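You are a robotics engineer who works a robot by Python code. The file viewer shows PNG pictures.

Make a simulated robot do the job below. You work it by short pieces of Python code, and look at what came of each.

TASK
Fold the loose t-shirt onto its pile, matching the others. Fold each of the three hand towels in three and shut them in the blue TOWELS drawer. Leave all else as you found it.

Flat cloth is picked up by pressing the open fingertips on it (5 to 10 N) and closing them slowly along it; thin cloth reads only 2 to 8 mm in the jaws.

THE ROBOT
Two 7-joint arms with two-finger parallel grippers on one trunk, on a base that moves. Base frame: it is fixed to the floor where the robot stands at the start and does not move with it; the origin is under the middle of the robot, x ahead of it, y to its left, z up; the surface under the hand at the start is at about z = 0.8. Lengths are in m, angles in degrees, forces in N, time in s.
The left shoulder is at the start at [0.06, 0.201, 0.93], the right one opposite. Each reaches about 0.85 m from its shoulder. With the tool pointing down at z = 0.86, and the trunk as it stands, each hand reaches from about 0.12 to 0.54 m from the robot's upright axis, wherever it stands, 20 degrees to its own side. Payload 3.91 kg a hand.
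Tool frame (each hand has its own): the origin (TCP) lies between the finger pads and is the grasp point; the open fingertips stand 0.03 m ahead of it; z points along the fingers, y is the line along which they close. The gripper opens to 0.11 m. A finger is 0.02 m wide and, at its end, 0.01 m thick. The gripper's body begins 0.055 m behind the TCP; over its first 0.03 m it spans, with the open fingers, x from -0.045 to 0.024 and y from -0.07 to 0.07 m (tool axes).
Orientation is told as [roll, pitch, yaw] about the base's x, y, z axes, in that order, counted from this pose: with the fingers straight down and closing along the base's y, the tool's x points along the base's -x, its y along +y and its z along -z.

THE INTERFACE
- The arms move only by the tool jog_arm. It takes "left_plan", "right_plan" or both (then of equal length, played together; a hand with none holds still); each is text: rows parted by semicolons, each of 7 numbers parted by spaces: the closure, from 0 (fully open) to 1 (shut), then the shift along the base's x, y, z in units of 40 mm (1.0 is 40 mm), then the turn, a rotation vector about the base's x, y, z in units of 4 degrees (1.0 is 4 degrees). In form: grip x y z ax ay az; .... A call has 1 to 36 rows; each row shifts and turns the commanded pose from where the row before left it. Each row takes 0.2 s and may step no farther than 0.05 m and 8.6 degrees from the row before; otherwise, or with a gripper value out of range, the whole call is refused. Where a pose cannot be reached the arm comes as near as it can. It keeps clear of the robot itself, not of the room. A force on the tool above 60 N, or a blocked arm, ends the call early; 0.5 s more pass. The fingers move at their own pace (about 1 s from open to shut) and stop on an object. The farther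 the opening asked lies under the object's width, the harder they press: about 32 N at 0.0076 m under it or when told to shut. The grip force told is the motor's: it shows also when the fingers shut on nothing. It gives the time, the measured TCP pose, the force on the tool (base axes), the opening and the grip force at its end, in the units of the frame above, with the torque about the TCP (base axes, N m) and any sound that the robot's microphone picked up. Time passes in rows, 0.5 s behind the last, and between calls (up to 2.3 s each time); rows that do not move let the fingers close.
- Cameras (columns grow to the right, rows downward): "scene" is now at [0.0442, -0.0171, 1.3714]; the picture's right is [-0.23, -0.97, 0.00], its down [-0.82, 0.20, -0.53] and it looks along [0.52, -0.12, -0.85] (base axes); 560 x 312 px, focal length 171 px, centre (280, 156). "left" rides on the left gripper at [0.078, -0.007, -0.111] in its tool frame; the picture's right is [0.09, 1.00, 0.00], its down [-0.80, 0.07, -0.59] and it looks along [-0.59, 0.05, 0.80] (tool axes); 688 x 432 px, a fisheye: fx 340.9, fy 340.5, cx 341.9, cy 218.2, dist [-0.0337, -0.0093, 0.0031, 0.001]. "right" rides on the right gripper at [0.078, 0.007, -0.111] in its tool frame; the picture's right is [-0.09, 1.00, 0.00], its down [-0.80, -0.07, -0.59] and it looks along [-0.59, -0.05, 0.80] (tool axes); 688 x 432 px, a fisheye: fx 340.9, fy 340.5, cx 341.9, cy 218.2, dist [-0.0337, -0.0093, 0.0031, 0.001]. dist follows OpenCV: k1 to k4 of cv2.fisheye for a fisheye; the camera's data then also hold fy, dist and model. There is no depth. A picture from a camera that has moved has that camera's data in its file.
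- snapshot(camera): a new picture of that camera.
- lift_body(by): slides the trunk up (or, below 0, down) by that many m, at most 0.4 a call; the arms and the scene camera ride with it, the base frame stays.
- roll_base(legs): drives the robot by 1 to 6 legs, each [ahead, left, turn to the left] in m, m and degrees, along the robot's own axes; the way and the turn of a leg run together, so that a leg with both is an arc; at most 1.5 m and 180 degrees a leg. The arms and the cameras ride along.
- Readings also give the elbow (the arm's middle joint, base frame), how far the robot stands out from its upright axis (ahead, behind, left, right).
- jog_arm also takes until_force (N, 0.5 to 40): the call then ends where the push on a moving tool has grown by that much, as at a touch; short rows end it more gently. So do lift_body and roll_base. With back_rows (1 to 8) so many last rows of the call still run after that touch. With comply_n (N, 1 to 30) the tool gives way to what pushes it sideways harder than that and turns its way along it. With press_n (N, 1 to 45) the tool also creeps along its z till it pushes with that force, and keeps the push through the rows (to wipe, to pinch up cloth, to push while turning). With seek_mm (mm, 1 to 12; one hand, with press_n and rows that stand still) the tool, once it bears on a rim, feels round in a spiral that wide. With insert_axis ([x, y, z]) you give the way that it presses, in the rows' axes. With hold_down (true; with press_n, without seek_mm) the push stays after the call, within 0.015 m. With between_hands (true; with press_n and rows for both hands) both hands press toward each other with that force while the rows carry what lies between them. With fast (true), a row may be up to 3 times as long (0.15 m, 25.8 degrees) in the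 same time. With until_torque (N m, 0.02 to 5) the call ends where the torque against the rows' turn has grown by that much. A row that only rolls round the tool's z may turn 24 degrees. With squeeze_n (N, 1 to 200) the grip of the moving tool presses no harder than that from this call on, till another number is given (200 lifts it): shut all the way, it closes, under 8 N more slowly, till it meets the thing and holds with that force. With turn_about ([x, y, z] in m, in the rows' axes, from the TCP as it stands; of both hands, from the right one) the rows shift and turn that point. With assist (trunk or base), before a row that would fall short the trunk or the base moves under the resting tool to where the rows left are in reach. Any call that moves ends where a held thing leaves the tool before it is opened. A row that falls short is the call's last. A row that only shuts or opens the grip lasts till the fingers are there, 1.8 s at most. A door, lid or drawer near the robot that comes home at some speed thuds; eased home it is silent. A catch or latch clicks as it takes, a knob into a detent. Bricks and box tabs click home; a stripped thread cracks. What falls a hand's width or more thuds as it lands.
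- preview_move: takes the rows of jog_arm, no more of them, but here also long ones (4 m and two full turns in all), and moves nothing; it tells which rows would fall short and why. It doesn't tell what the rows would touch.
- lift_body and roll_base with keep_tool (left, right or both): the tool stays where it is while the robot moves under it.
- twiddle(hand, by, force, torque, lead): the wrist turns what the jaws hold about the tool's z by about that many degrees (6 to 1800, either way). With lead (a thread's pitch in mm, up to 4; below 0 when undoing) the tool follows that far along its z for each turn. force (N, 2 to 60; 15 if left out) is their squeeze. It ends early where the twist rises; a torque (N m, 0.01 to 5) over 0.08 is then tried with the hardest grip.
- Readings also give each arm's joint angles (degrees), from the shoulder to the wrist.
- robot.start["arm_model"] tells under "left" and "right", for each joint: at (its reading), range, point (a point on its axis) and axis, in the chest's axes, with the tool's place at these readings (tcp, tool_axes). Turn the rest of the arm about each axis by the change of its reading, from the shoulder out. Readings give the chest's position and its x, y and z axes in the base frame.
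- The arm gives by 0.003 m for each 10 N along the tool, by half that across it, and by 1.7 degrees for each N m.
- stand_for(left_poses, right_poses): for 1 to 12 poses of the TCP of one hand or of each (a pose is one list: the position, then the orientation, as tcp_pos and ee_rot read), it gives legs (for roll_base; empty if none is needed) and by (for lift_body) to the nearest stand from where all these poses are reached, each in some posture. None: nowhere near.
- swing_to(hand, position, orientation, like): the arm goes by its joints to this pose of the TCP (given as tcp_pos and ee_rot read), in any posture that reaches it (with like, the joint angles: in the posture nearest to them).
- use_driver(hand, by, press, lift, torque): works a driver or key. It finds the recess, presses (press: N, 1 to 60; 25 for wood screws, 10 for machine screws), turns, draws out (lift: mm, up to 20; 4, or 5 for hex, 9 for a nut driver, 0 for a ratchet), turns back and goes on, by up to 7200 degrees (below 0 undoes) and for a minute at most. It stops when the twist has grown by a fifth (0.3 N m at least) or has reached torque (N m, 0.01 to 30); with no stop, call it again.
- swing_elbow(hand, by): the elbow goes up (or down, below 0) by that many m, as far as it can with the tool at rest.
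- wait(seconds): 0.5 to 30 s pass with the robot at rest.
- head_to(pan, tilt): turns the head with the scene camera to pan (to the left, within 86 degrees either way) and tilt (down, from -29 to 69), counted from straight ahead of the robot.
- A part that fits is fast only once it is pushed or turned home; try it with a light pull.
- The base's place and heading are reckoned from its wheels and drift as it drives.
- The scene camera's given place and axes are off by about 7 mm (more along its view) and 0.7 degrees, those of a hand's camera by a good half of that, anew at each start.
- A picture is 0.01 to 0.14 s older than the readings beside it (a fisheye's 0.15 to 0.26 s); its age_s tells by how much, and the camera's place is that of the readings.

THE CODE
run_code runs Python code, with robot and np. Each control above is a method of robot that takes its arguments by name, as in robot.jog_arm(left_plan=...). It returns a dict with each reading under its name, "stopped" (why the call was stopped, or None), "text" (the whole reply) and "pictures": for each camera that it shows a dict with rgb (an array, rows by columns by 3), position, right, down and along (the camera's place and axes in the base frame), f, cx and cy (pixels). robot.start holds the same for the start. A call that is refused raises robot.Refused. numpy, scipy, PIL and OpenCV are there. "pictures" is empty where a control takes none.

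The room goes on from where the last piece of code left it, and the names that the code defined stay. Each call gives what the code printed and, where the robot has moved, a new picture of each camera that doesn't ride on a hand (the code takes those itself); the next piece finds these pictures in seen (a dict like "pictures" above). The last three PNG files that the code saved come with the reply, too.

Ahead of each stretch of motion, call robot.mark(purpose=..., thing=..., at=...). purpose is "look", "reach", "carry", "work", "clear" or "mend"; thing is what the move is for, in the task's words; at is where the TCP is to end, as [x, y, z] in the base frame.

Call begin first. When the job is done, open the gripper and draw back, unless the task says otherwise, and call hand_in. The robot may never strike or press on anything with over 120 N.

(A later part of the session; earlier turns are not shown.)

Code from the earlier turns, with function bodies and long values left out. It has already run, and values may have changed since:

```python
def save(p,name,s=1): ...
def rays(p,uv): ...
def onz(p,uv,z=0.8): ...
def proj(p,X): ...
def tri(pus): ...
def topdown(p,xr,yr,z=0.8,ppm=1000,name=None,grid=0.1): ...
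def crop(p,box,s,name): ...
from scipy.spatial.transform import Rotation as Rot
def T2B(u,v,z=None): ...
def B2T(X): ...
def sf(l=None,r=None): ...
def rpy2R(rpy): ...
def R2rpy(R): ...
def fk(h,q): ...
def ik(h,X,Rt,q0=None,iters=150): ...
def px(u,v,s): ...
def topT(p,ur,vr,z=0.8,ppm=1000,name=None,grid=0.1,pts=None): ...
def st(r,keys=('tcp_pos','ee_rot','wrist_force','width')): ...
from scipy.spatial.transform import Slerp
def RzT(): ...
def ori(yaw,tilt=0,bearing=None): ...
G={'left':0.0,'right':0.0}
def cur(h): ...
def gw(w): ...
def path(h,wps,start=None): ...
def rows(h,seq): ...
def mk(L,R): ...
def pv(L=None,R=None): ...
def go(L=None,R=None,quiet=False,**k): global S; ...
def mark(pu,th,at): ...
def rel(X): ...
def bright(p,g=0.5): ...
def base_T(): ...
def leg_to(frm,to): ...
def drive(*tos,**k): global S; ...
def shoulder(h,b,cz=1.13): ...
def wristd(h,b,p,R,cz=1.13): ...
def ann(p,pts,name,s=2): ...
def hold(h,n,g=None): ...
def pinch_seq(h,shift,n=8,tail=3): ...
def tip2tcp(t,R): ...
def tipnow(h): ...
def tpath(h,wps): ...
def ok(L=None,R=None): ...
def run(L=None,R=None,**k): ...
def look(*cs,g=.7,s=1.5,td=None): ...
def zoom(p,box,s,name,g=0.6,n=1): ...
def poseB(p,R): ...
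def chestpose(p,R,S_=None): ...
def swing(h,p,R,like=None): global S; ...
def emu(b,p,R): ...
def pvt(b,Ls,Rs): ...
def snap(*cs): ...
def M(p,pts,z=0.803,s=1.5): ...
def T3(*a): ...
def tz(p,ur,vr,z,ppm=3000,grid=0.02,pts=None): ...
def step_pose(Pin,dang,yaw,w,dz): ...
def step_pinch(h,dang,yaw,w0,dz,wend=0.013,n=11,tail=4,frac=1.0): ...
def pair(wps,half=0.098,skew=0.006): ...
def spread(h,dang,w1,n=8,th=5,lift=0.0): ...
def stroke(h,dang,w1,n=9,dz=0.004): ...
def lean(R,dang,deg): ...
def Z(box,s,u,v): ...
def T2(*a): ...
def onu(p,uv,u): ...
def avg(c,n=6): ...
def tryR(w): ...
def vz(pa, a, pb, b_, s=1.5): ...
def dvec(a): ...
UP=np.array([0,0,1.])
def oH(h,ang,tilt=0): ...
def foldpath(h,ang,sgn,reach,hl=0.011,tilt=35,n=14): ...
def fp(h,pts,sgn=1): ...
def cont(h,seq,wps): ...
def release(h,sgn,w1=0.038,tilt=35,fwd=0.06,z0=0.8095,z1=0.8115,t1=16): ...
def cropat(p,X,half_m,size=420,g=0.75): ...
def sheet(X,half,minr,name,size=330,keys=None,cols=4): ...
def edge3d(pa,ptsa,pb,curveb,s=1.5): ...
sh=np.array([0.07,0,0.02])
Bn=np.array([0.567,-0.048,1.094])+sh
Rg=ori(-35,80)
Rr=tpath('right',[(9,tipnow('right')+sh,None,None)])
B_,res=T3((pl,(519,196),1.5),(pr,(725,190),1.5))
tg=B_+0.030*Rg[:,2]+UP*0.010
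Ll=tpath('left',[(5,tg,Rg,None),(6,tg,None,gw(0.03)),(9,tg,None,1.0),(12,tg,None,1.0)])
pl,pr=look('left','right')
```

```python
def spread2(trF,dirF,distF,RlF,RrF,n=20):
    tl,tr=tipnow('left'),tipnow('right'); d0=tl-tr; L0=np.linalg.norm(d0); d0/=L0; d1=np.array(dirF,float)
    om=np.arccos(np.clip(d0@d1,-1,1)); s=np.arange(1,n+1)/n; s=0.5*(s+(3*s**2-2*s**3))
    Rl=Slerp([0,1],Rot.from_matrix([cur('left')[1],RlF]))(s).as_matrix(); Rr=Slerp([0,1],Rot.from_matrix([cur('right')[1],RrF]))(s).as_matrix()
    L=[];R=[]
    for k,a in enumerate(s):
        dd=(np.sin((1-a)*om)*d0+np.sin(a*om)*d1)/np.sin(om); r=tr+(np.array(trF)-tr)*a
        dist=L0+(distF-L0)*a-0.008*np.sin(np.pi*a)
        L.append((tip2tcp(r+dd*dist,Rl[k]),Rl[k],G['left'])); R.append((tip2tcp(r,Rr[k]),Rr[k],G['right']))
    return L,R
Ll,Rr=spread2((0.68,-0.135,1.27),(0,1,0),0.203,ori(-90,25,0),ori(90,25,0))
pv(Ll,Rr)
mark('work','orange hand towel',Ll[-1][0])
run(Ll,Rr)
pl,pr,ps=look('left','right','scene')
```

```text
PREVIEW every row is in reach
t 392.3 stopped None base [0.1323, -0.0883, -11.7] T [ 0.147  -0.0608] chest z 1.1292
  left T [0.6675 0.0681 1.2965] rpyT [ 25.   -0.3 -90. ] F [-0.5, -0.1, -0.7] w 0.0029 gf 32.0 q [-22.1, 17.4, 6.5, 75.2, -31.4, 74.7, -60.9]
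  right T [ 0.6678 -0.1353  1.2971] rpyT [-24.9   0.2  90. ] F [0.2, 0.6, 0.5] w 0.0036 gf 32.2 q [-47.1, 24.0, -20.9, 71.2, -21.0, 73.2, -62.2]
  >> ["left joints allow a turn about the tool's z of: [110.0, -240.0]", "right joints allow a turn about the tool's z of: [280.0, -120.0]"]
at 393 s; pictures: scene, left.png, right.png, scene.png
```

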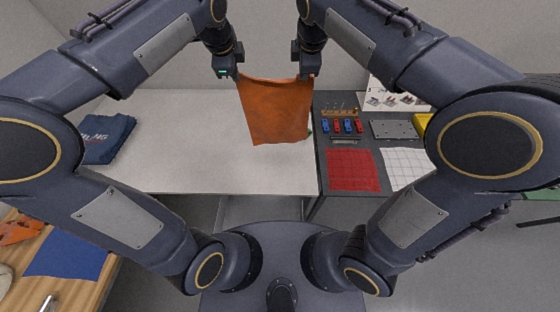

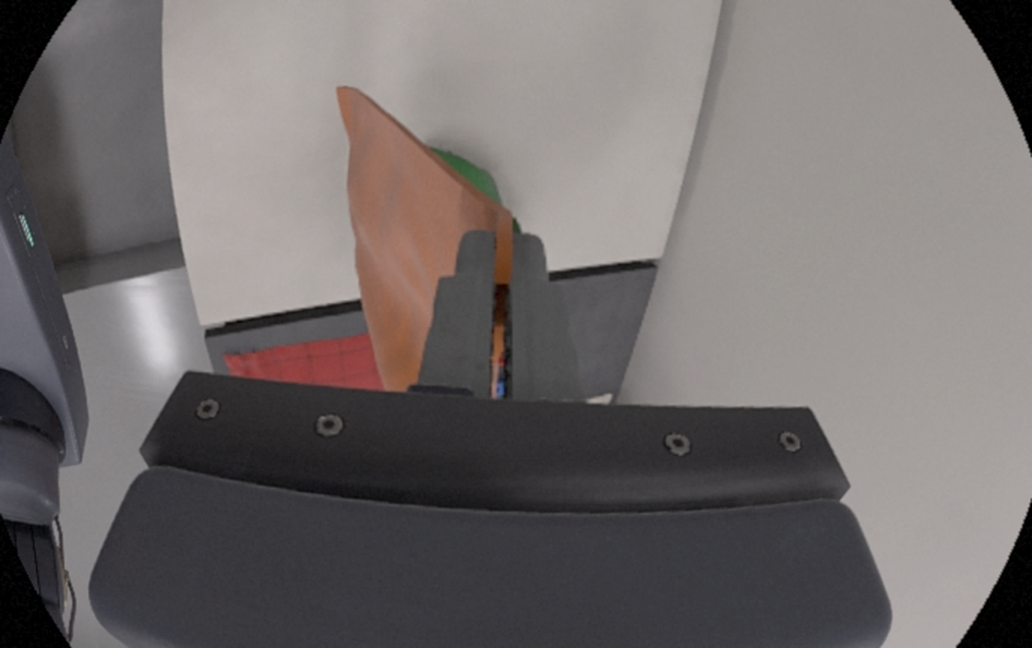

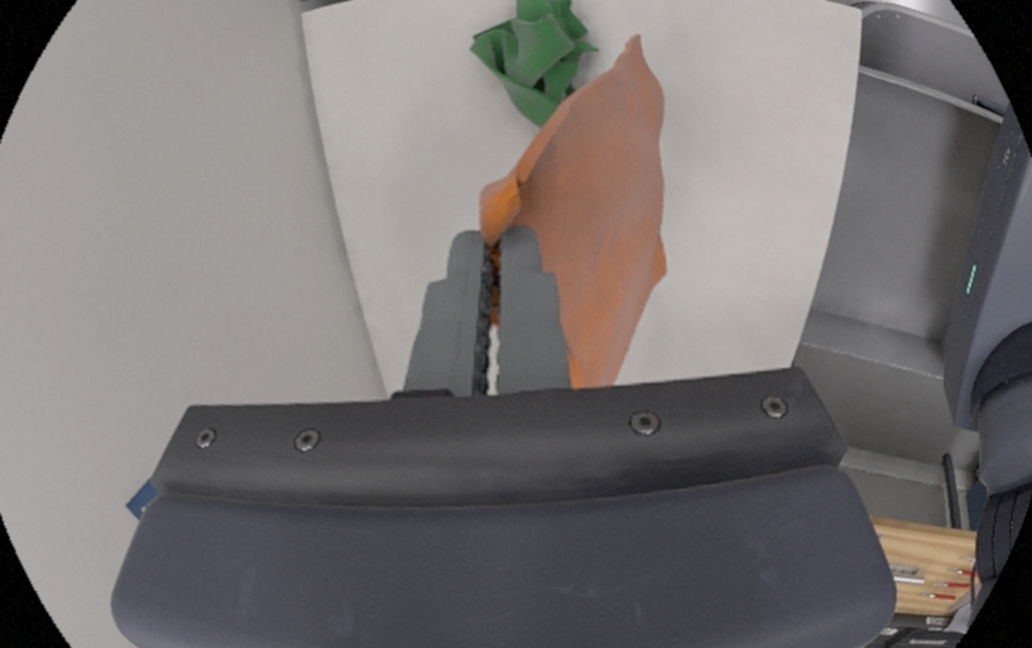

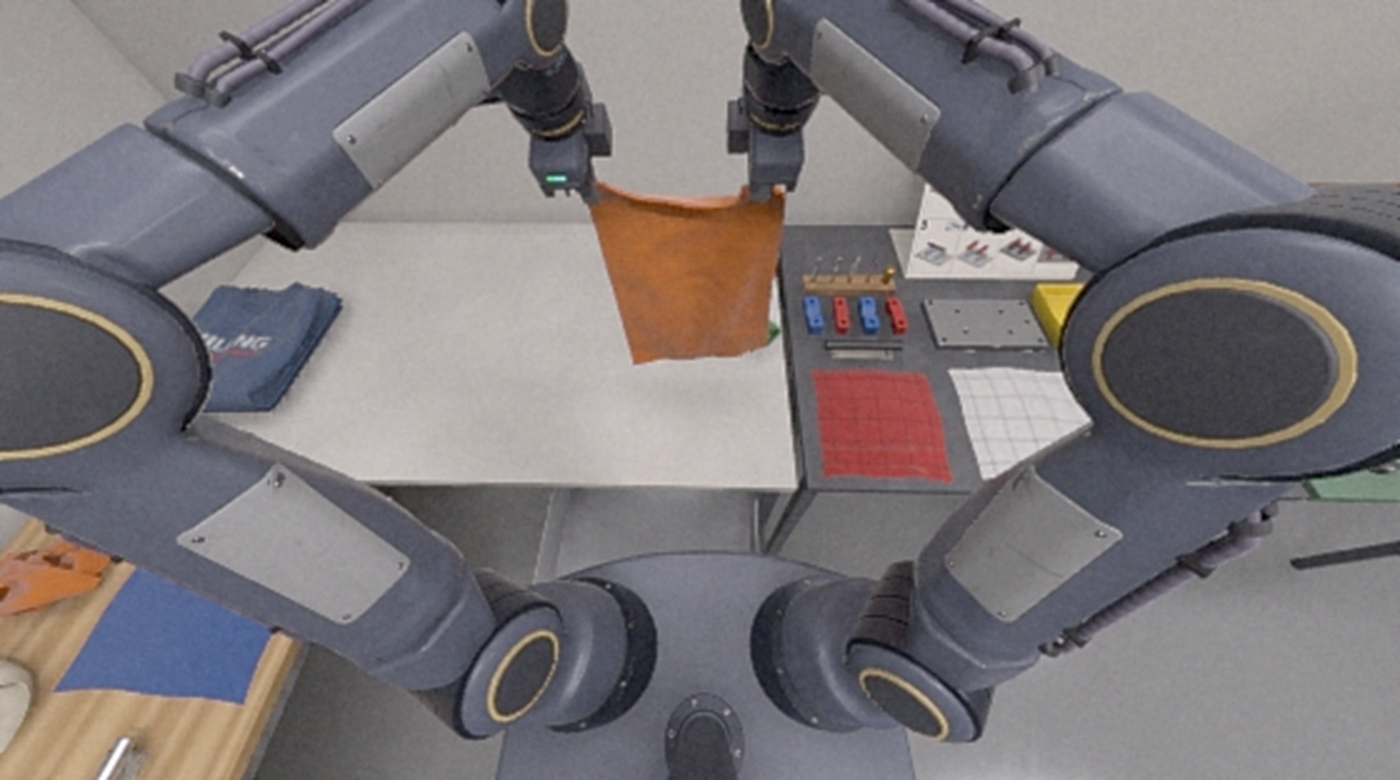

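```python
ps=avg('scene',6)
print(tipnow('left'),tipnow('right'))
print('C',T3((pl,(338,88),1.5),(pr,(666,272),1.5)),T3((pl,(338,88),1.5),(ps,(636,365),2.5)))
zoom(ps,(220,55,330,160),10,'scene.png',g=0.8)
print('D',T3((pr,(638,35),1.5),(ps,(771,341),2.5)))
```

```text
[0.6802 0.068  1.2693] [ 0.6805 -0.1354  1.2699]
C (array([0.675 , 0.0653, 0.9188]), array([0.0024, 0.0024])) (array([0.6753, 0.0613, 0.8962]), array([0.0002, 0.0002]))
D (array([ 0.7024, -0.1901,  0.9387]), array([0.0071, 0.0071]))
at 394 s; pictures: scene.png
```

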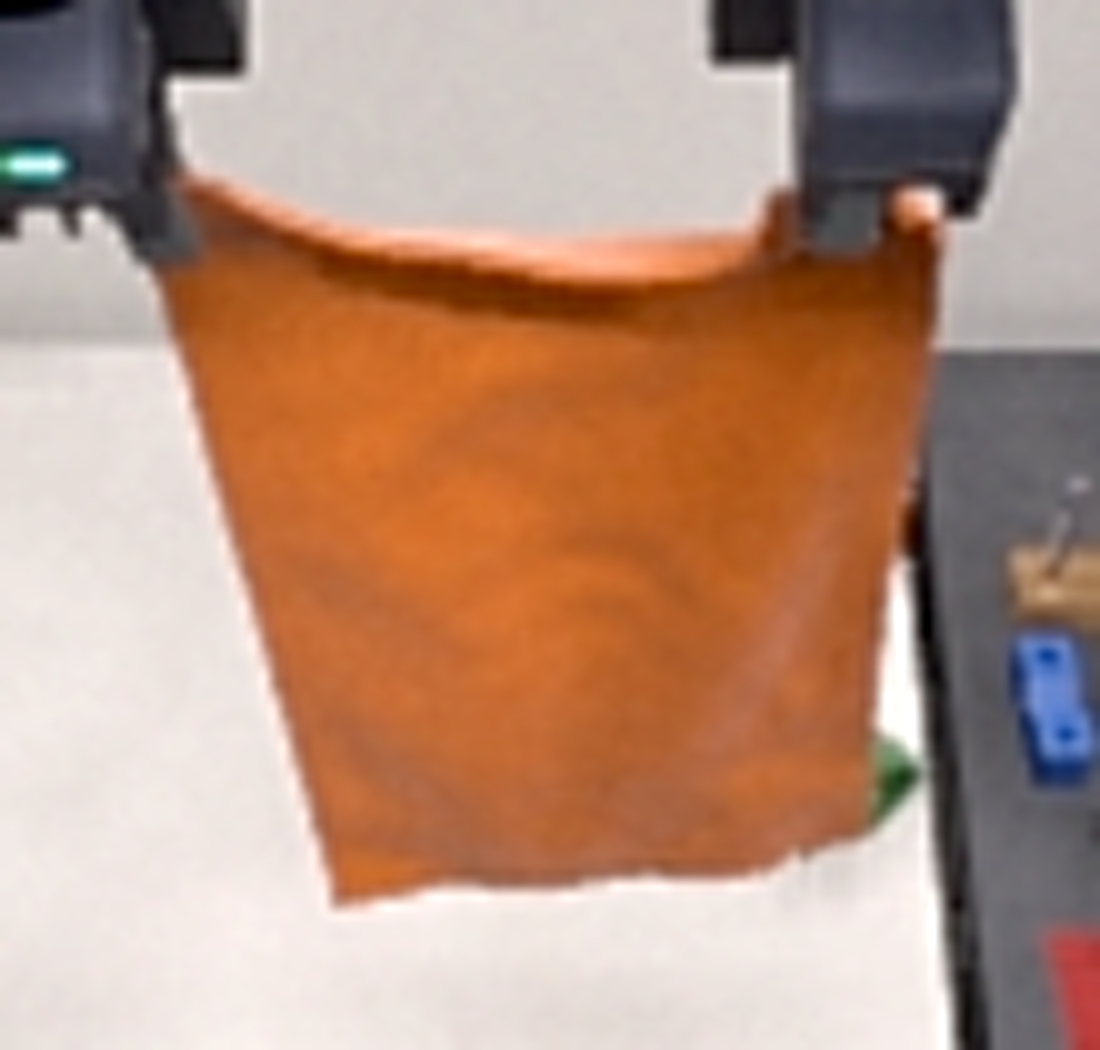

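```python
mark('carry','orange hand towel',(0.70,0.11,1.30))
drive((0.16,0.17,0))
b=base_T(); vc=b[1]+0.015; print(b)
oT=lambda t:(ori(-90,t,0),ori(90,t,0))
Ll,Rr=pair([(5,(0.80,vc,1.225),90,*oT(35),0.105),(8,(0.815,vc,1.165),90,*oT(35),0.105),(11,(0.765,vc,1.130),90,*oT(32),0.105),(24,(0.535,vc,0.902),90,*oT(8),0.105)])
pv(Ll,Rr)
```

```text
t 396.6 stopped None base [0.1942, 0.1385, -11.5] T [0.1634 0.1737] chest z 1.1292
  left T [0.6822 0.3026 1.2963] rpyT [ 25.   -0.3 -90.2] F [-0.3, -0.4, -0.5] w 0.0029 gf 32.1 q [-22.0, 17.3, 6.6, 75.3, -31.2, 74.6, -61.4]
  right T [0.6829 0.099  1.2972] rpyT [-24.9   0.2  90. ] F [0.0, 1.0, 0.3] w 0.0036 gf 31.6 q [-47.1, 24.0, -20.9, 71.2, -21.1, 73.2, -62.2]
[ 0.1634  0.1737 -0.25  ]
PREVIEW every row is in reach
at 397 s; pictures: scene
```

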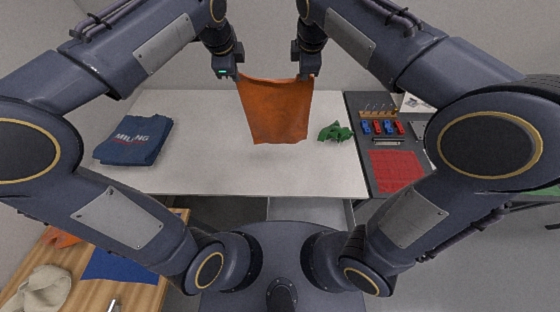

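```python
mark('work','orange hand towel',Rr[-1][0])
run(Ll,Rr)
pl,pr,ps=look('left','right','scene',td=((0.4,1.0),(-0.15,0.55)))
```

```text
t 402.0 stopped None base [0.1942, 0.1384, -11.5] T [0.1635 0.1736] chest z 1.129
  left T [0.5303 0.2929 0.9321] rpyT [  8.3  -0.3 -90.2] F [-0.6, -0.7, -0.3] w 0.0029 gf 32.6 q [-22.9, 35.1, -8.6, 128.3, -50.4, 21.4, -27.4]
  right T [0.5301 0.0829 0.9318] rpyT [-8.3  0.  89.8] F [0.1, 1.9, 0.3] w 0.0034 gf 31.9 q [-41.5, 40.6, -23.4, 125.7, -22.9, 17.3, -46.4]
  >> ["left joints allow a turn about the tool's z of: [160.0, -310.0]", "right joints allow a turn about the tool's z of: [300.0, -160.0]"]
at 402 s; pictures: scene, left.png, right.png, scene.png
```

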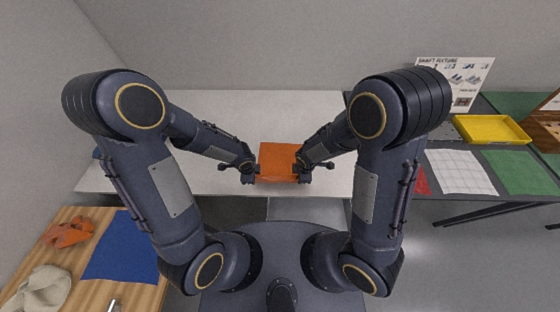

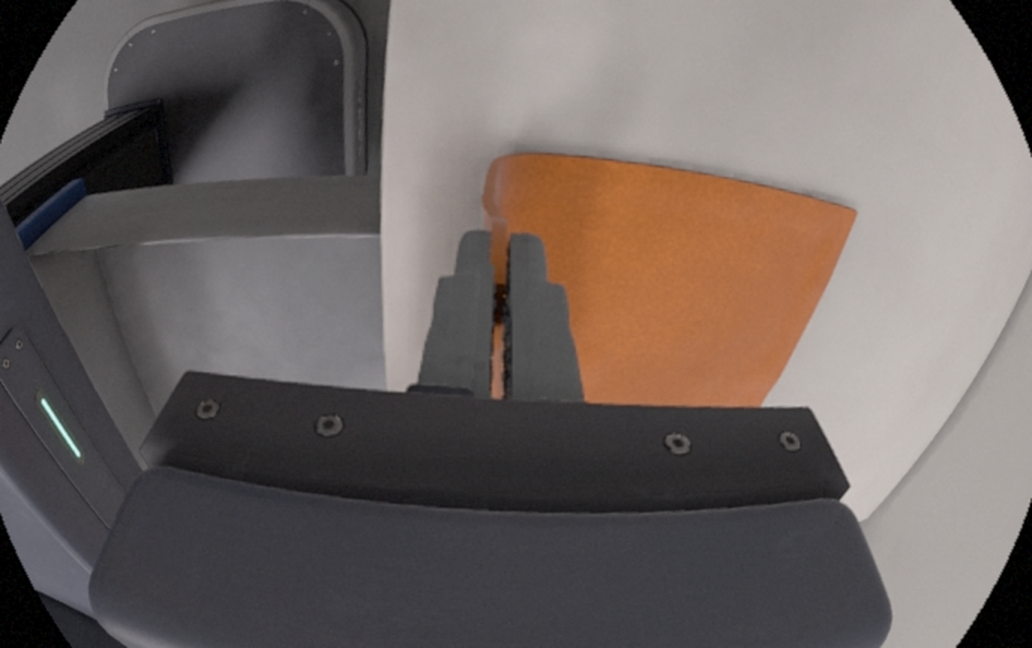

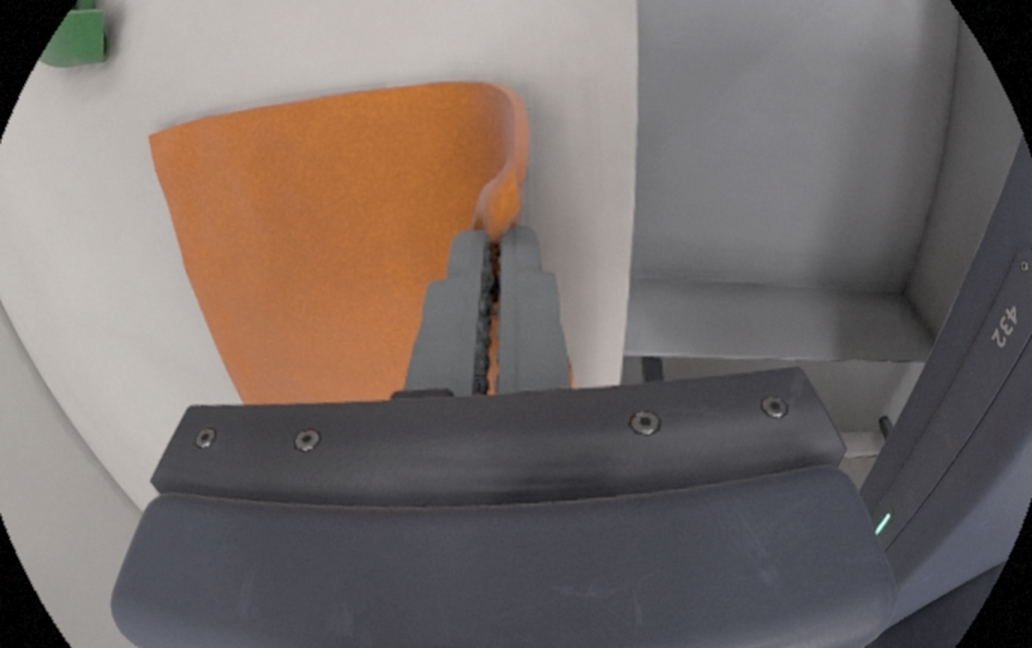

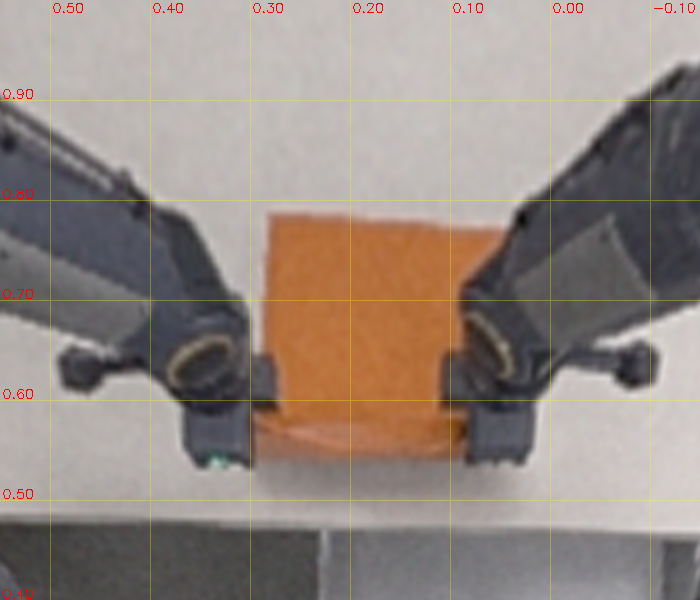

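```python
print('L',M(pl,[(856,212),(810,310),(760,405),(700,175),(600,158),(530,153)],0.804))
print('R',M(pr,[(150,137),(185,270),(243,403),(250,108),(380,88),(460,83)],0.804))
print('table edge',M(pl,[(390,20),(382,230)],0.8),M(pr,[(637,20),(630,280)],0.8))
print(tipnow('left'),tipnow('right'))
for z in (0.66,0.67): print('drawer floor',M(pr,[(640,276),(905,292)],z))
print('drawer wall top',M(pr,[(626,355),(880,360)],0.765),M(pl,[(380,235),(100,248)],0.765))
print(vz(pl,(250,238),pr,(750,358)), vz(pl,(250,180),pr,(750,283)))
```

```text
L [[0.7951 0.2867 0.804 ]
 [0.787  0.2031 0.804 ]
 [0.7825 0.1044 0.804 ]
 [0.6578 0.2946 0.804 ]
 [0.598  0.2983 0.804 ]
 [0.5619 0.2986 0.804 ]]
R [[0.7815 0.032  0.804 ]
 [0.7931 0.1358 0.804 ]
 [0.8002 0.2707 0.804 ]
 [0.6885 0.034  0.804 ]
 [0.6066 0.0384 0.804 ]
 [0.5658 0.0412 0.804 ]]
table edge [[0.4926 0.3631 0.8   ]
 [0.4887 0.2541 0.8   ]] [[0.4824 0.0143 0.8   ]
 [0.4864 0.1538 0.8   ]]
[0.5347 0.2927 0.9024] [0.5344 0.0829 0.9021]
drawer floor [[0.4682 0.2351 0.66  ]
 [0.1872 0.2422 0.66  ]]
drawer floor [[0.4691 0.2291 0.67  ]
 [0.1954 0.2361 0.67  ]]
drawer wall top [[0.4841 0.2366 0.765 ]
 [0.2741 0.2407 0.765 ]] [[0.4839 0.2337 0.765 ]
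 [0.2746 0.2379 0.765 ]]
(array([0.4009, 0.2364, 0.7672]), array([0.393 , 0.2364, 0.7672])) (array([0.3666, 0.2376, 0.6635]), array([0.3679, 0.2376, 0.6635]))
at 402 s; pictures: none, as the robot has not moved
```

```python
ang=-2.6; d=dvec(ang)
pp={}
for h,uf,r in (('left',0.543,0.099),('right',0.530,0.094)):
    t0=tipnow(h); o=t0+d*(uf-t0[0]); o[2]=0.803
    pp[h]=tpath(h,[(4,o+d*0.028+UP*(r-0.028),oH(h,ang,-8),None),(8,o+d*0.058+UP*(r-0.058),oH(h,ang,-20),None),(12,o+d*(r-0.013)+UP*0.013,oH(h,ang,-30),None)])
mark('work','orange hand towel',pp['right'][-1][0])
run(pp['left'],pp['right'])
pl,pr,ps=look('left','right','scene',td=((0.4,1.0),(-0.15,0.55)))
```

```text
t 405.1 stopped None base [0.1942, 0.1384, -11.5] T [0.1635 0.1736] chest z 1.1293
  left T [0.6438 0.2872 0.8421] rpyT [-30.2   0.5 -92.6] F [-1.0, -0.3, 0.6] w 0.0029 gf 32.0 q [-0.3, 71.9, 8.8, 68.5, -25.0, 75.6, -67.1]
  right T [0.6253 0.0791 0.8424] rpyT [29.9 -0.1 87.6] F [0.5, 1.2, 1.6] w 0.0034 gf 32.3 q [-10.7, 70.7, -5.8, 72.9, -7.4, 69.1, -70.8]
  >> ["left joints allow a turn about the tool's z of: [120.0, -280.0]", "right joints allow a turn about the tool's z of: [280.0, -130.0]"]
at 405 s; pictures: scene, left.png, right.png, scene.png
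```

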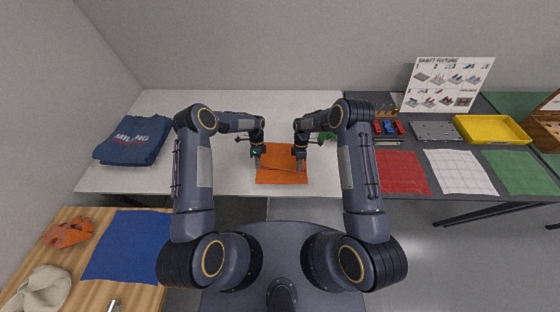

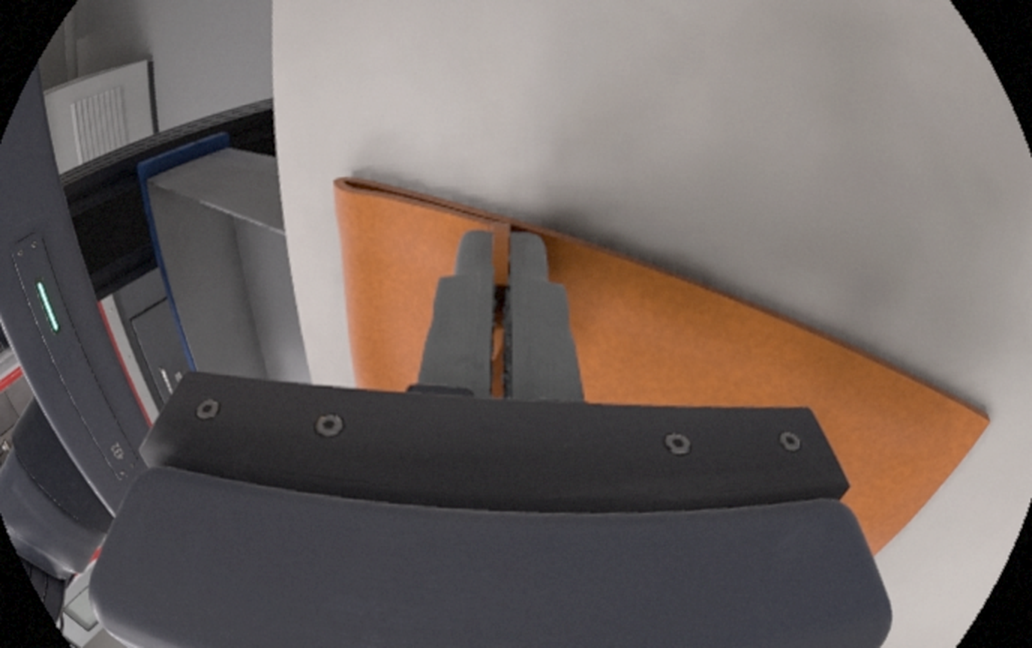

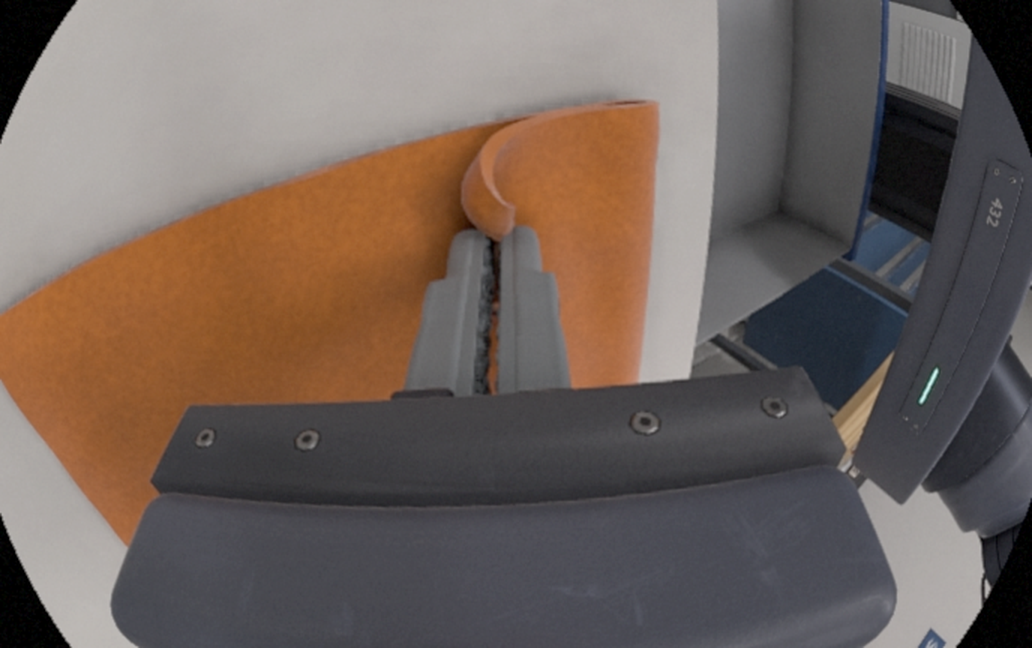

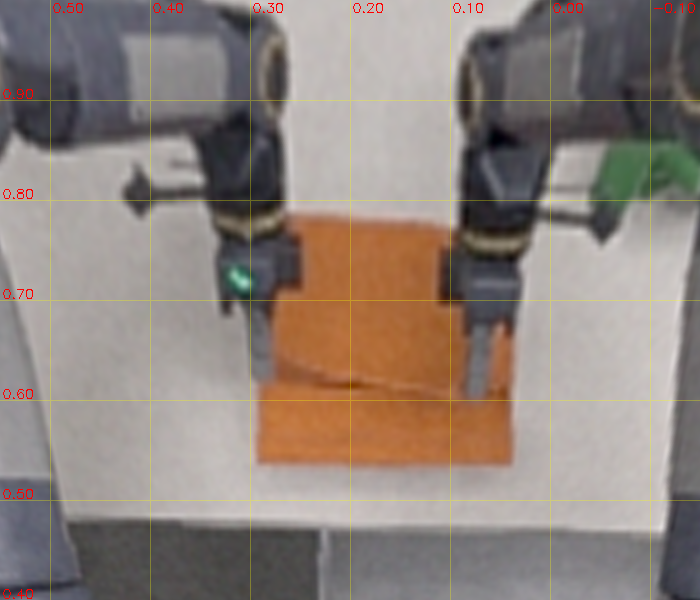

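```python
print('L',M(pl,[(334,183),(345,300),(357,384)],0.807),M(pl,[(990,418),(880,550)],0.804))
print('R',M(pr,[(659,102),(652,240),(640,376)],0.807),M(pr,[(0,318),(0,380),(125,543)],0.804))
print(tipnow('left'),tipnow('right'))
ps=avg('scene',8); zoom(ps,(240,130,320,195),12,'scene.png')
```

```text
L [[0.5425 0.2965 0.807 ]
 [0.5408 0.2385 0.807 ]
 [0.5393 0.1858 0.807 ]] [[0.8024 0.2885 0.804 ]
 [0.7993 0.215  0.804 ]]
R [[0.5308 0.0454 0.807 ]
 [0.5352 0.1045 0.807 ]
 [0.5395 0.1807 0.807 ]] [[0.7693 0.0329 0.804 ]
 [0.7846 0.0503 0.804 ]
 [0.7909 0.1381 0.804 ]]
[0.6288 0.2881 0.8162] [0.6103 0.0798 0.8164]
at 405 s; pictures: scene.png
```

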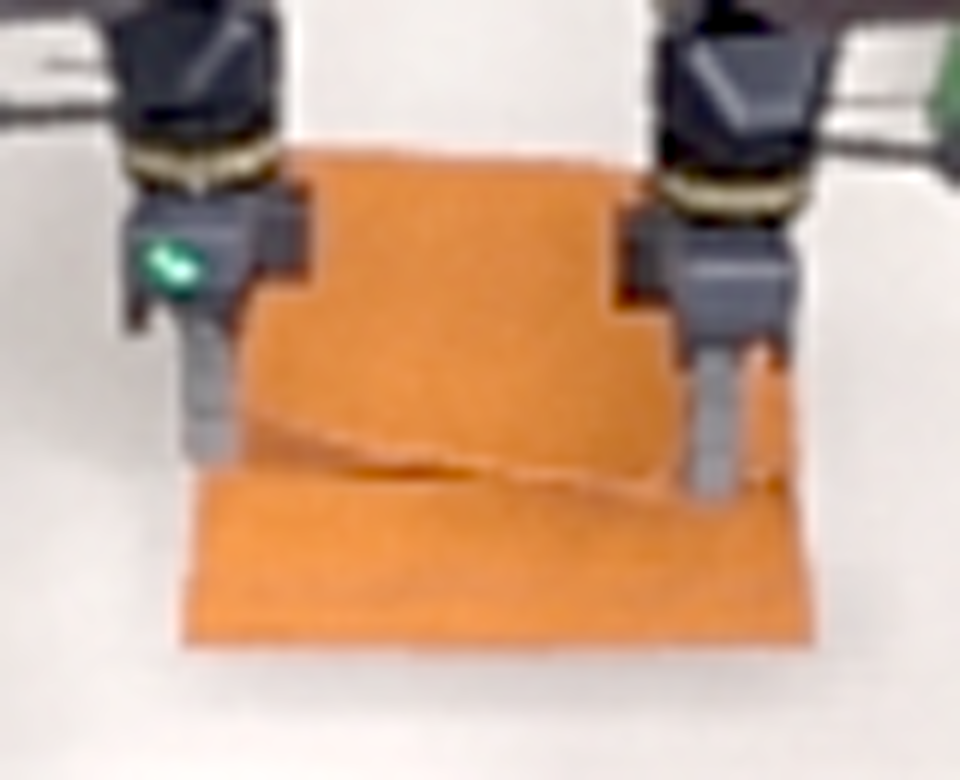

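```python
F={'left':np.array([0.797,0.247,0.80]),'right':np.array([0.786,0.075,0.80])}
pp={}
for h in F:
    s=release(h,1,w1=0.04,tilt=30,fwd=0.075,z0=0.812,z1=0.8135,t1=12); pp[h]=cont(h,s,[(5,F[h]-d*0.018+UP*0.03,oH(h,ang),gw(0.042))])
mark('clear','orange hand towel',pp['right'][-1][0])
run(pp['left'],pp['right'])
pl,pr=look('left','right')
ps=avg('scene',8); zoom(ps,(240,130,320,195),12,'scene.png')
```

```text
t 409.4 stopped None base [0.1942, 0.1384, -11.5] T [0.1635 0.1736] chest z 1.1292
  left T [0.7794 0.2481 0.8595] rpyT [ -0.1  -0.1 -92.6] F [-0.3, 0.3, -0.5] w 0.0398 gf 0.0 q [-6.1, 72.6, 7.3, 58.2, -32.4, 56.9, -64.0]
  right T [0.769  0.0762 0.8599] rpyT [ 0.6 -0.2 87.4] F [0.0, 0.1, 0.2] w 0.0403 gf 0.0 q [-12.7, 70.7, -8.7, 61.7, -14.2, 52.4, -69.0]
  >> ["left joints allow a turn about the tool's z of: [120.0, -270.0]", "right joints allow a turn about the tool's z of: [270.0, -120.0]"]
at 409 s; pictures: scene, left.png, right.png, scene.png
```

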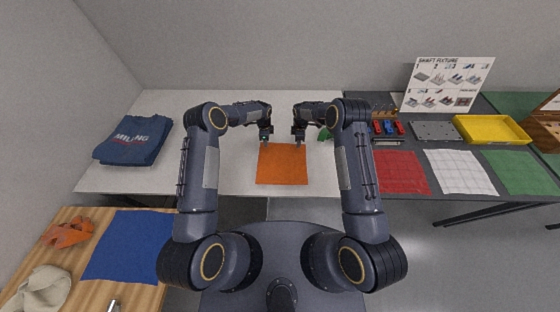

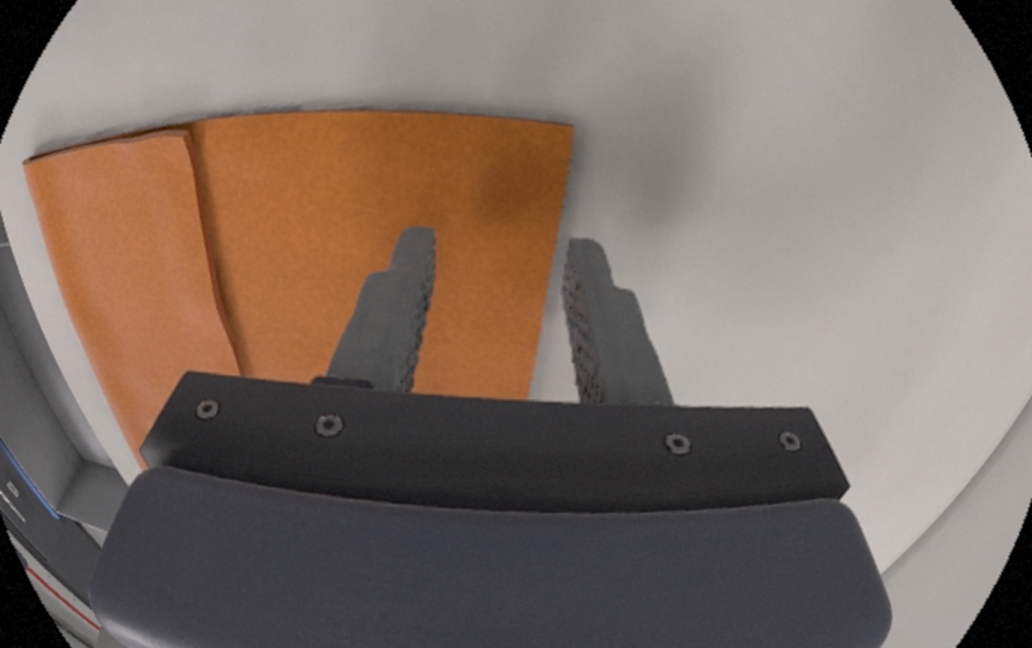

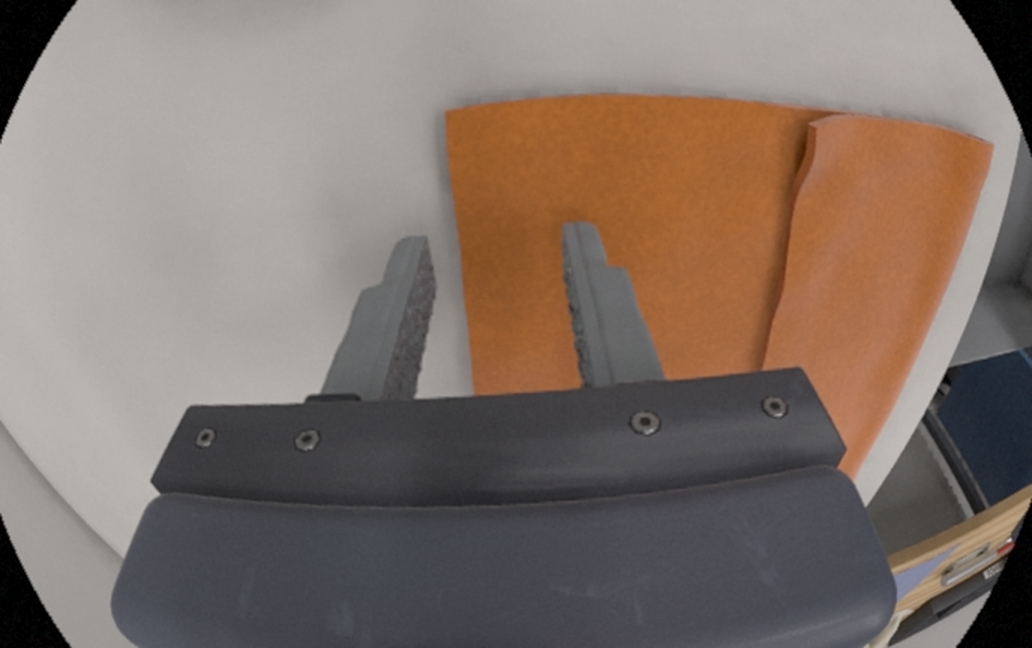

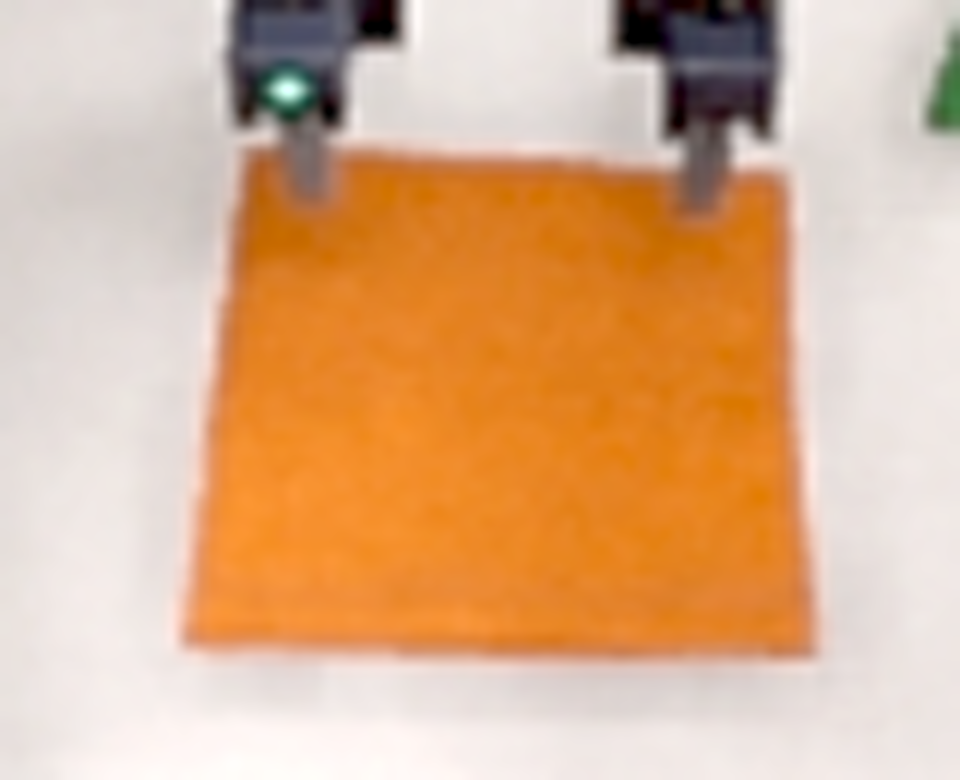

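```python
print('L fold',M(pl,[(24,162),(70,320),(140,465)],0.807),'\nhem',M(pl,[(186,132),(205,250),(240,372)],0.808)); fl=M(pl,[(574,126),(561,215),(552,265),(530,398)],0.8035); print('far',fl)
print('R fold',M(pr,[(994,146),(940,290),(855,478)],0.807),'\nhem',M(pr,[(810,124),(790,240),(763,368)],0.808)); fr=M(pr,[(446,113),(455,205),(462,265),(473,394)],0.8035); print('far',fr)
def edge_at(e,v): 
    o=np.argsort(e[:,1]); return np.array([np.interp(v,e[o,1],e[o,0]),v,0.80])
F={'left':edge_at(fl,0.247),'right':edge_at(fr,0.075)}; print(F)
W0=0.040; DZ=0.0025
def edge_pose(h,Fp,sgn,w0=W0,dz=DZ,off=0.002,ztop=0.8035):
    """sgn: direction of the fold (inward) along ang"""
    dang=ang if sgn>0 else ang+180; dd=dvec(dang)
    Pin=Fp+dd*(w0-off); Pin[2]=ztop
    return step_pose(Pin,dang,ang+(-90 if h=='left' else 90),w0,dz)
pp={}
for h in F:
    t,R=edge_pose(h,F[h],-1); pp[h]=tpath(h,[(4,t+UP*0.006,R,gw(W0))])
mark('reach','orange hand towel',pp['right'][-1][0])
run(pp['left'],pp['right'],quiet=True)
go(hold('left',6),hold('right',6),press_n=8)
print(tipnow('left'),tipnow('right'))
pl,pr=look('left','right')
```

```text
L fold [[0.5412 0.297  0.807 ]
 [0.5352 0.2005 0.807 ]
 [0.5248 0.0724 0.807 ]] 
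hem [[0.6602 0.292  0.808 ]
 [0.6574 0.2408 0.808 ]
 [0.6554 0.1742 0.808 ]]
far [[0.8026 0.287  0.8035]
 [0.8008 0.2537 0.8035]
 [0.7992 0.2329 0.8035]
 [0.7952 0.1632 0.8035]]
R fold [[0.5242 0.0457 0.807 ]
 [0.5436 0.129  0.807 ]
 [0.5463 0.2892 0.807 ]] 
hem [[0.6504 0.0443 0.808 ]
 [0.6544 0.0931 0.808 ]
 [0.6559 0.1613 0.808 ]]
far [[0.7805 0.0331 0.8035]
 [0.7836 0.0671 0.8035]
 [0.7856 0.0919 0.8035]
 [0.7937 0.1589 0.8035]]
{'left': array([0.8003, 0.247 , 0.8   ]), 'right': array([0.7842, 0.075 , 0.8   ])}
t 412.1 stopped None base [0.1942, 0.1384, -11.5] T [0.1635 0.1736] chest z 1.1293
  left T [0.7839 0.2479 0.8314] rpyT [ -3.2  -0.2 -92.6] F [1.0, 0.6, 8.0] w 0.0398 gf 0.1 q [-5.0, 78.7, 7.8, 50.4, -31.4, 61.0, -66.9]
  right T [0.768  0.0759 0.8312] rpyT [ 3.3 -0.1 87.4] F [-0.9, -0.2, 10.3] w 0.0403 gf 0.2 q [-11.0, 75.6, -8.1, 56.9, -13.8, 54.7, -70.0]
  >> ["left joints allow a turn about the tool's z of: [110.0, -270.0]", "right joints allow a turn about the tool's z of: [270.0, -120.0]"]
[0.7822 0.2479 0.8014] [0.7662 0.076  0.8012]
at 412 s; pictures: scene, left.png, right.png
```

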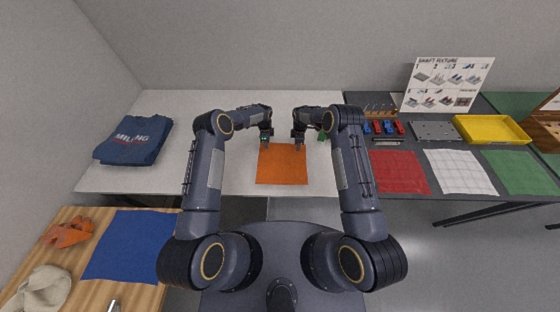

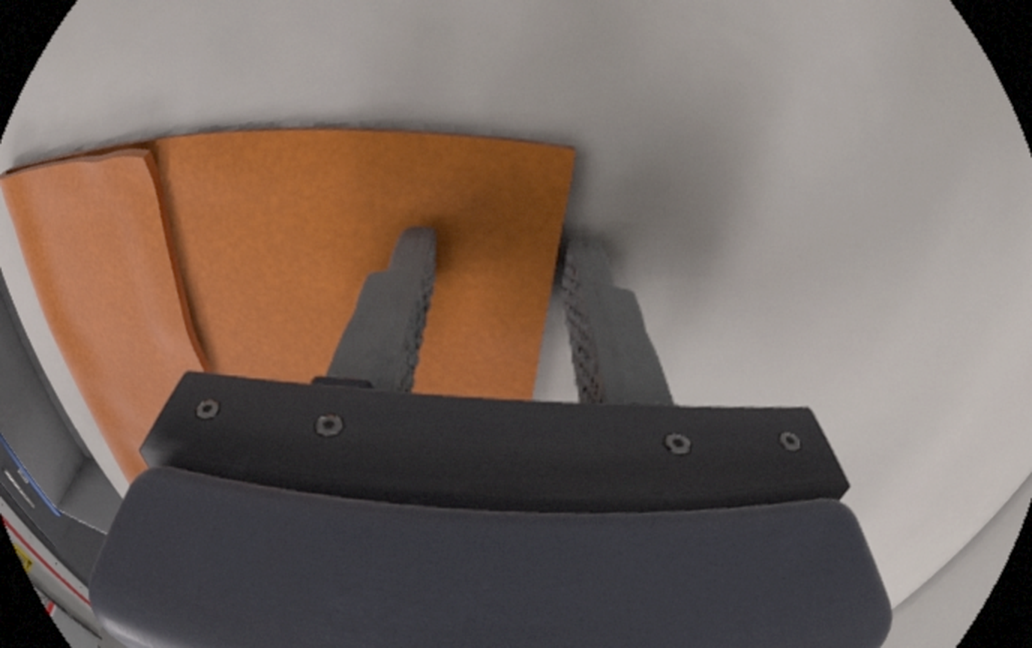

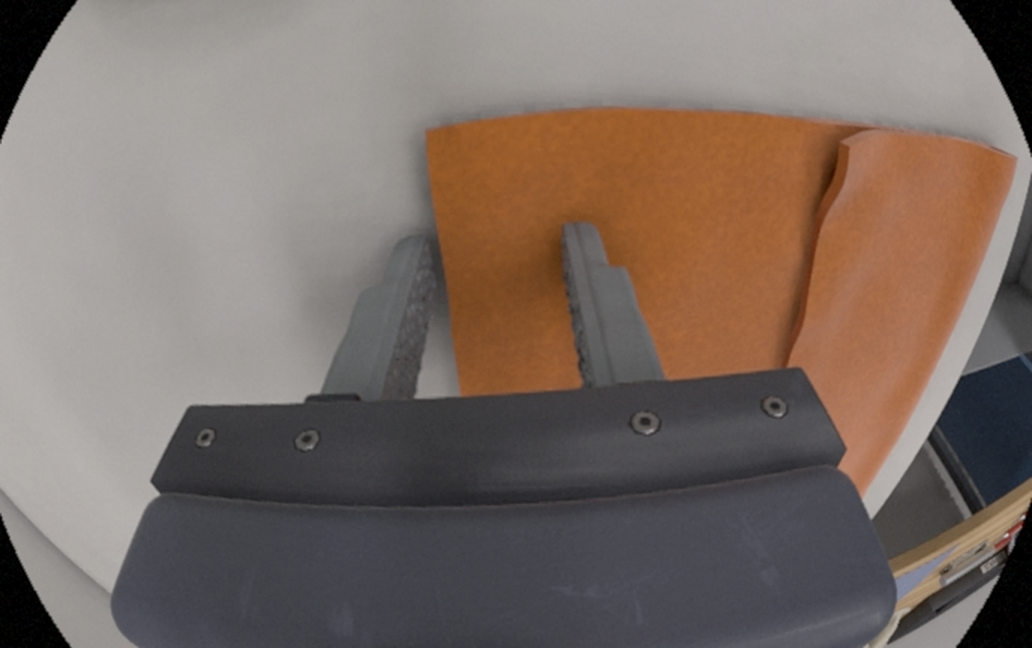

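```python
mark('work','orange hand towel',cur('right')[0]-d*0.013)
go(pinch_seq('left',-d*0.014,n=9),pinch_seq('right',-d*0.014,n=9),press_n=8)
print(tipnow('left'),tipnow('right'))
pl,pr=look('left','right')
```

```text
t 415.1 stopped None base [0.1942, 0.1384, -11.5] T [0.1635 0.1736] chest z 1.1293
  left T [0.7709 0.2487 0.8325] rpyT [ -3.1  -0.4 -92.4] F [1.6, -0.2, 7.9] w 0.0077 gf 11.3 q [-5.0, 76.2, 7.4, 55.8, -31.6, 58.2, -65.1]
  right T [0.7553 0.0768 0.8326] rpyT [ 2.8  0.1 87.4] F [2.3, -0.4, 7.7] w 0.0077 gf 12.6 q [-11.9, 73.4, -8.5, 62.0, -14.3, 51.7, -68.8]
  >> ["left joints allow a turn about the tool's z of: [120.0, -270.0]", "right joints allow a turn about the tool's z of: [270.0, -120.0]"]
[0.7693 0.2485 0.8025] [0.7539 0.0768 0.8026]
at 415 s; pictures: scene, left.png, right.png
```

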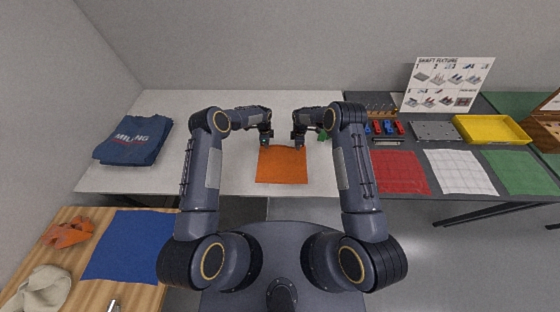

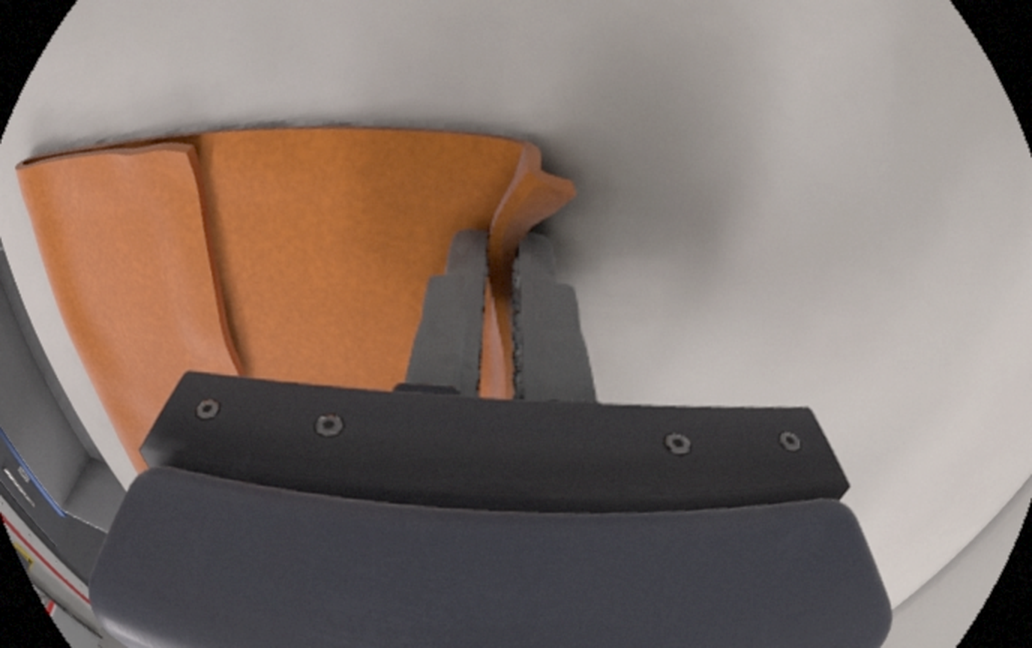

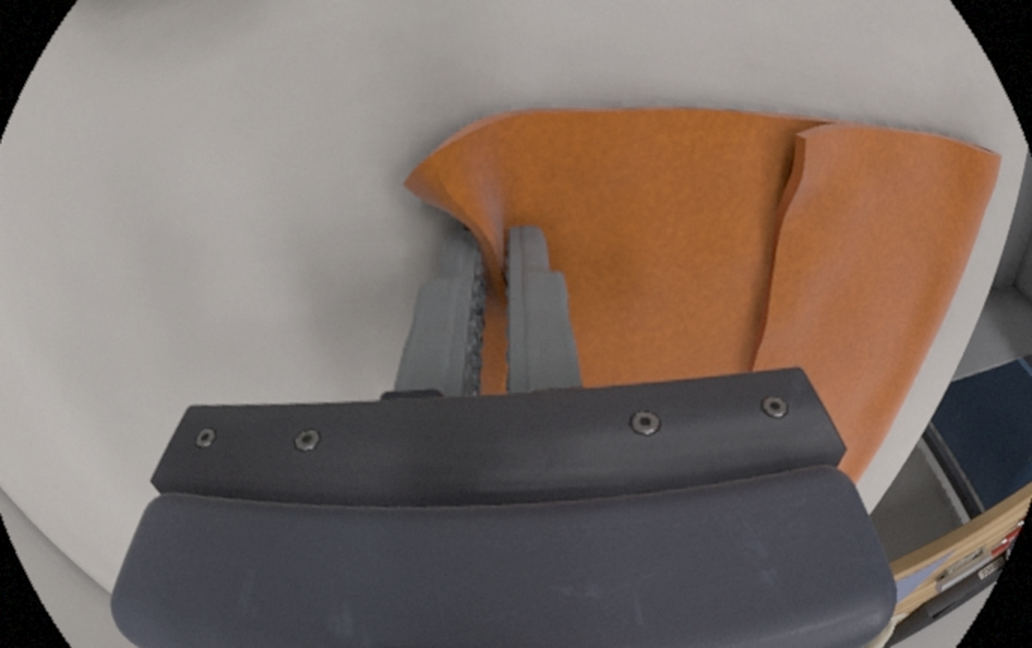

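```python
print(M(pl,[(17,166)],0.807),M(pr,[(1000,156)],0.807))
E={'left':np.array([0.8003,0.2472,0.8015]),'right':np.array([0.7842,0.0754,0.8015])}
Lp=fp('left',[(1,0.031,0.003,-3),(2,0.033,0.009,-3),(4,0.047,0.036,0),(7,0.082,0.071,5),(10,0.130,0.094,10),(17,0.214,0.015,15)],-1)
Rp=fp('right',[(1,0.030,0.003,-3),(2,0.032,0.009,-3),(4,0.046,0.035,0),(7,0.080,0.068,5),(10,0.125,0.089,10),(17,0.205,0.015,15)],-1)
mark('work','orange hand towel',Rp[-1][0])
run(Lp,Rp)
print(tipnow('left'),tipnow('right'))
pl,pr=look('left','right')
```

```text
[[0.5456 0.2988 0.807 ]] [[0.5285 0.0447 0.807 ]]
t 419.0 stopped None base [0.1942, 0.1384, -11.5] T [0.1635 0.1736] chest z 1.1293
  left T [0.5776 0.2573 0.8434] rpyT [ 14.8   0.5 -92.6] F [0.0, 0.5, -0.1] w 0.0056 gf 5.2 q [-41.9, 62.5, -31.3, 119.0, -51.3, -4.1, -16.2]
  right T [0.5691 0.0848 0.8444] rpyT [-15.1  -0.2  87.4] F [0.2, 0.3, 0.9] w 0.0043 gf 32.3 q [-42.2, 62.0, -30.0, 120.3, -21.2, -3.6, -41.0]
  >> ["left joints allow a turn about the tool's z of: [10.0, -330.0]", "right joints allow a turn about the tool's z of: [330.0, -40.0]"]
[0.5853 0.2572 0.8144] [0.5769 0.0845 0.8154]
at 419 s; pictures: scene, left.png, right.png
```

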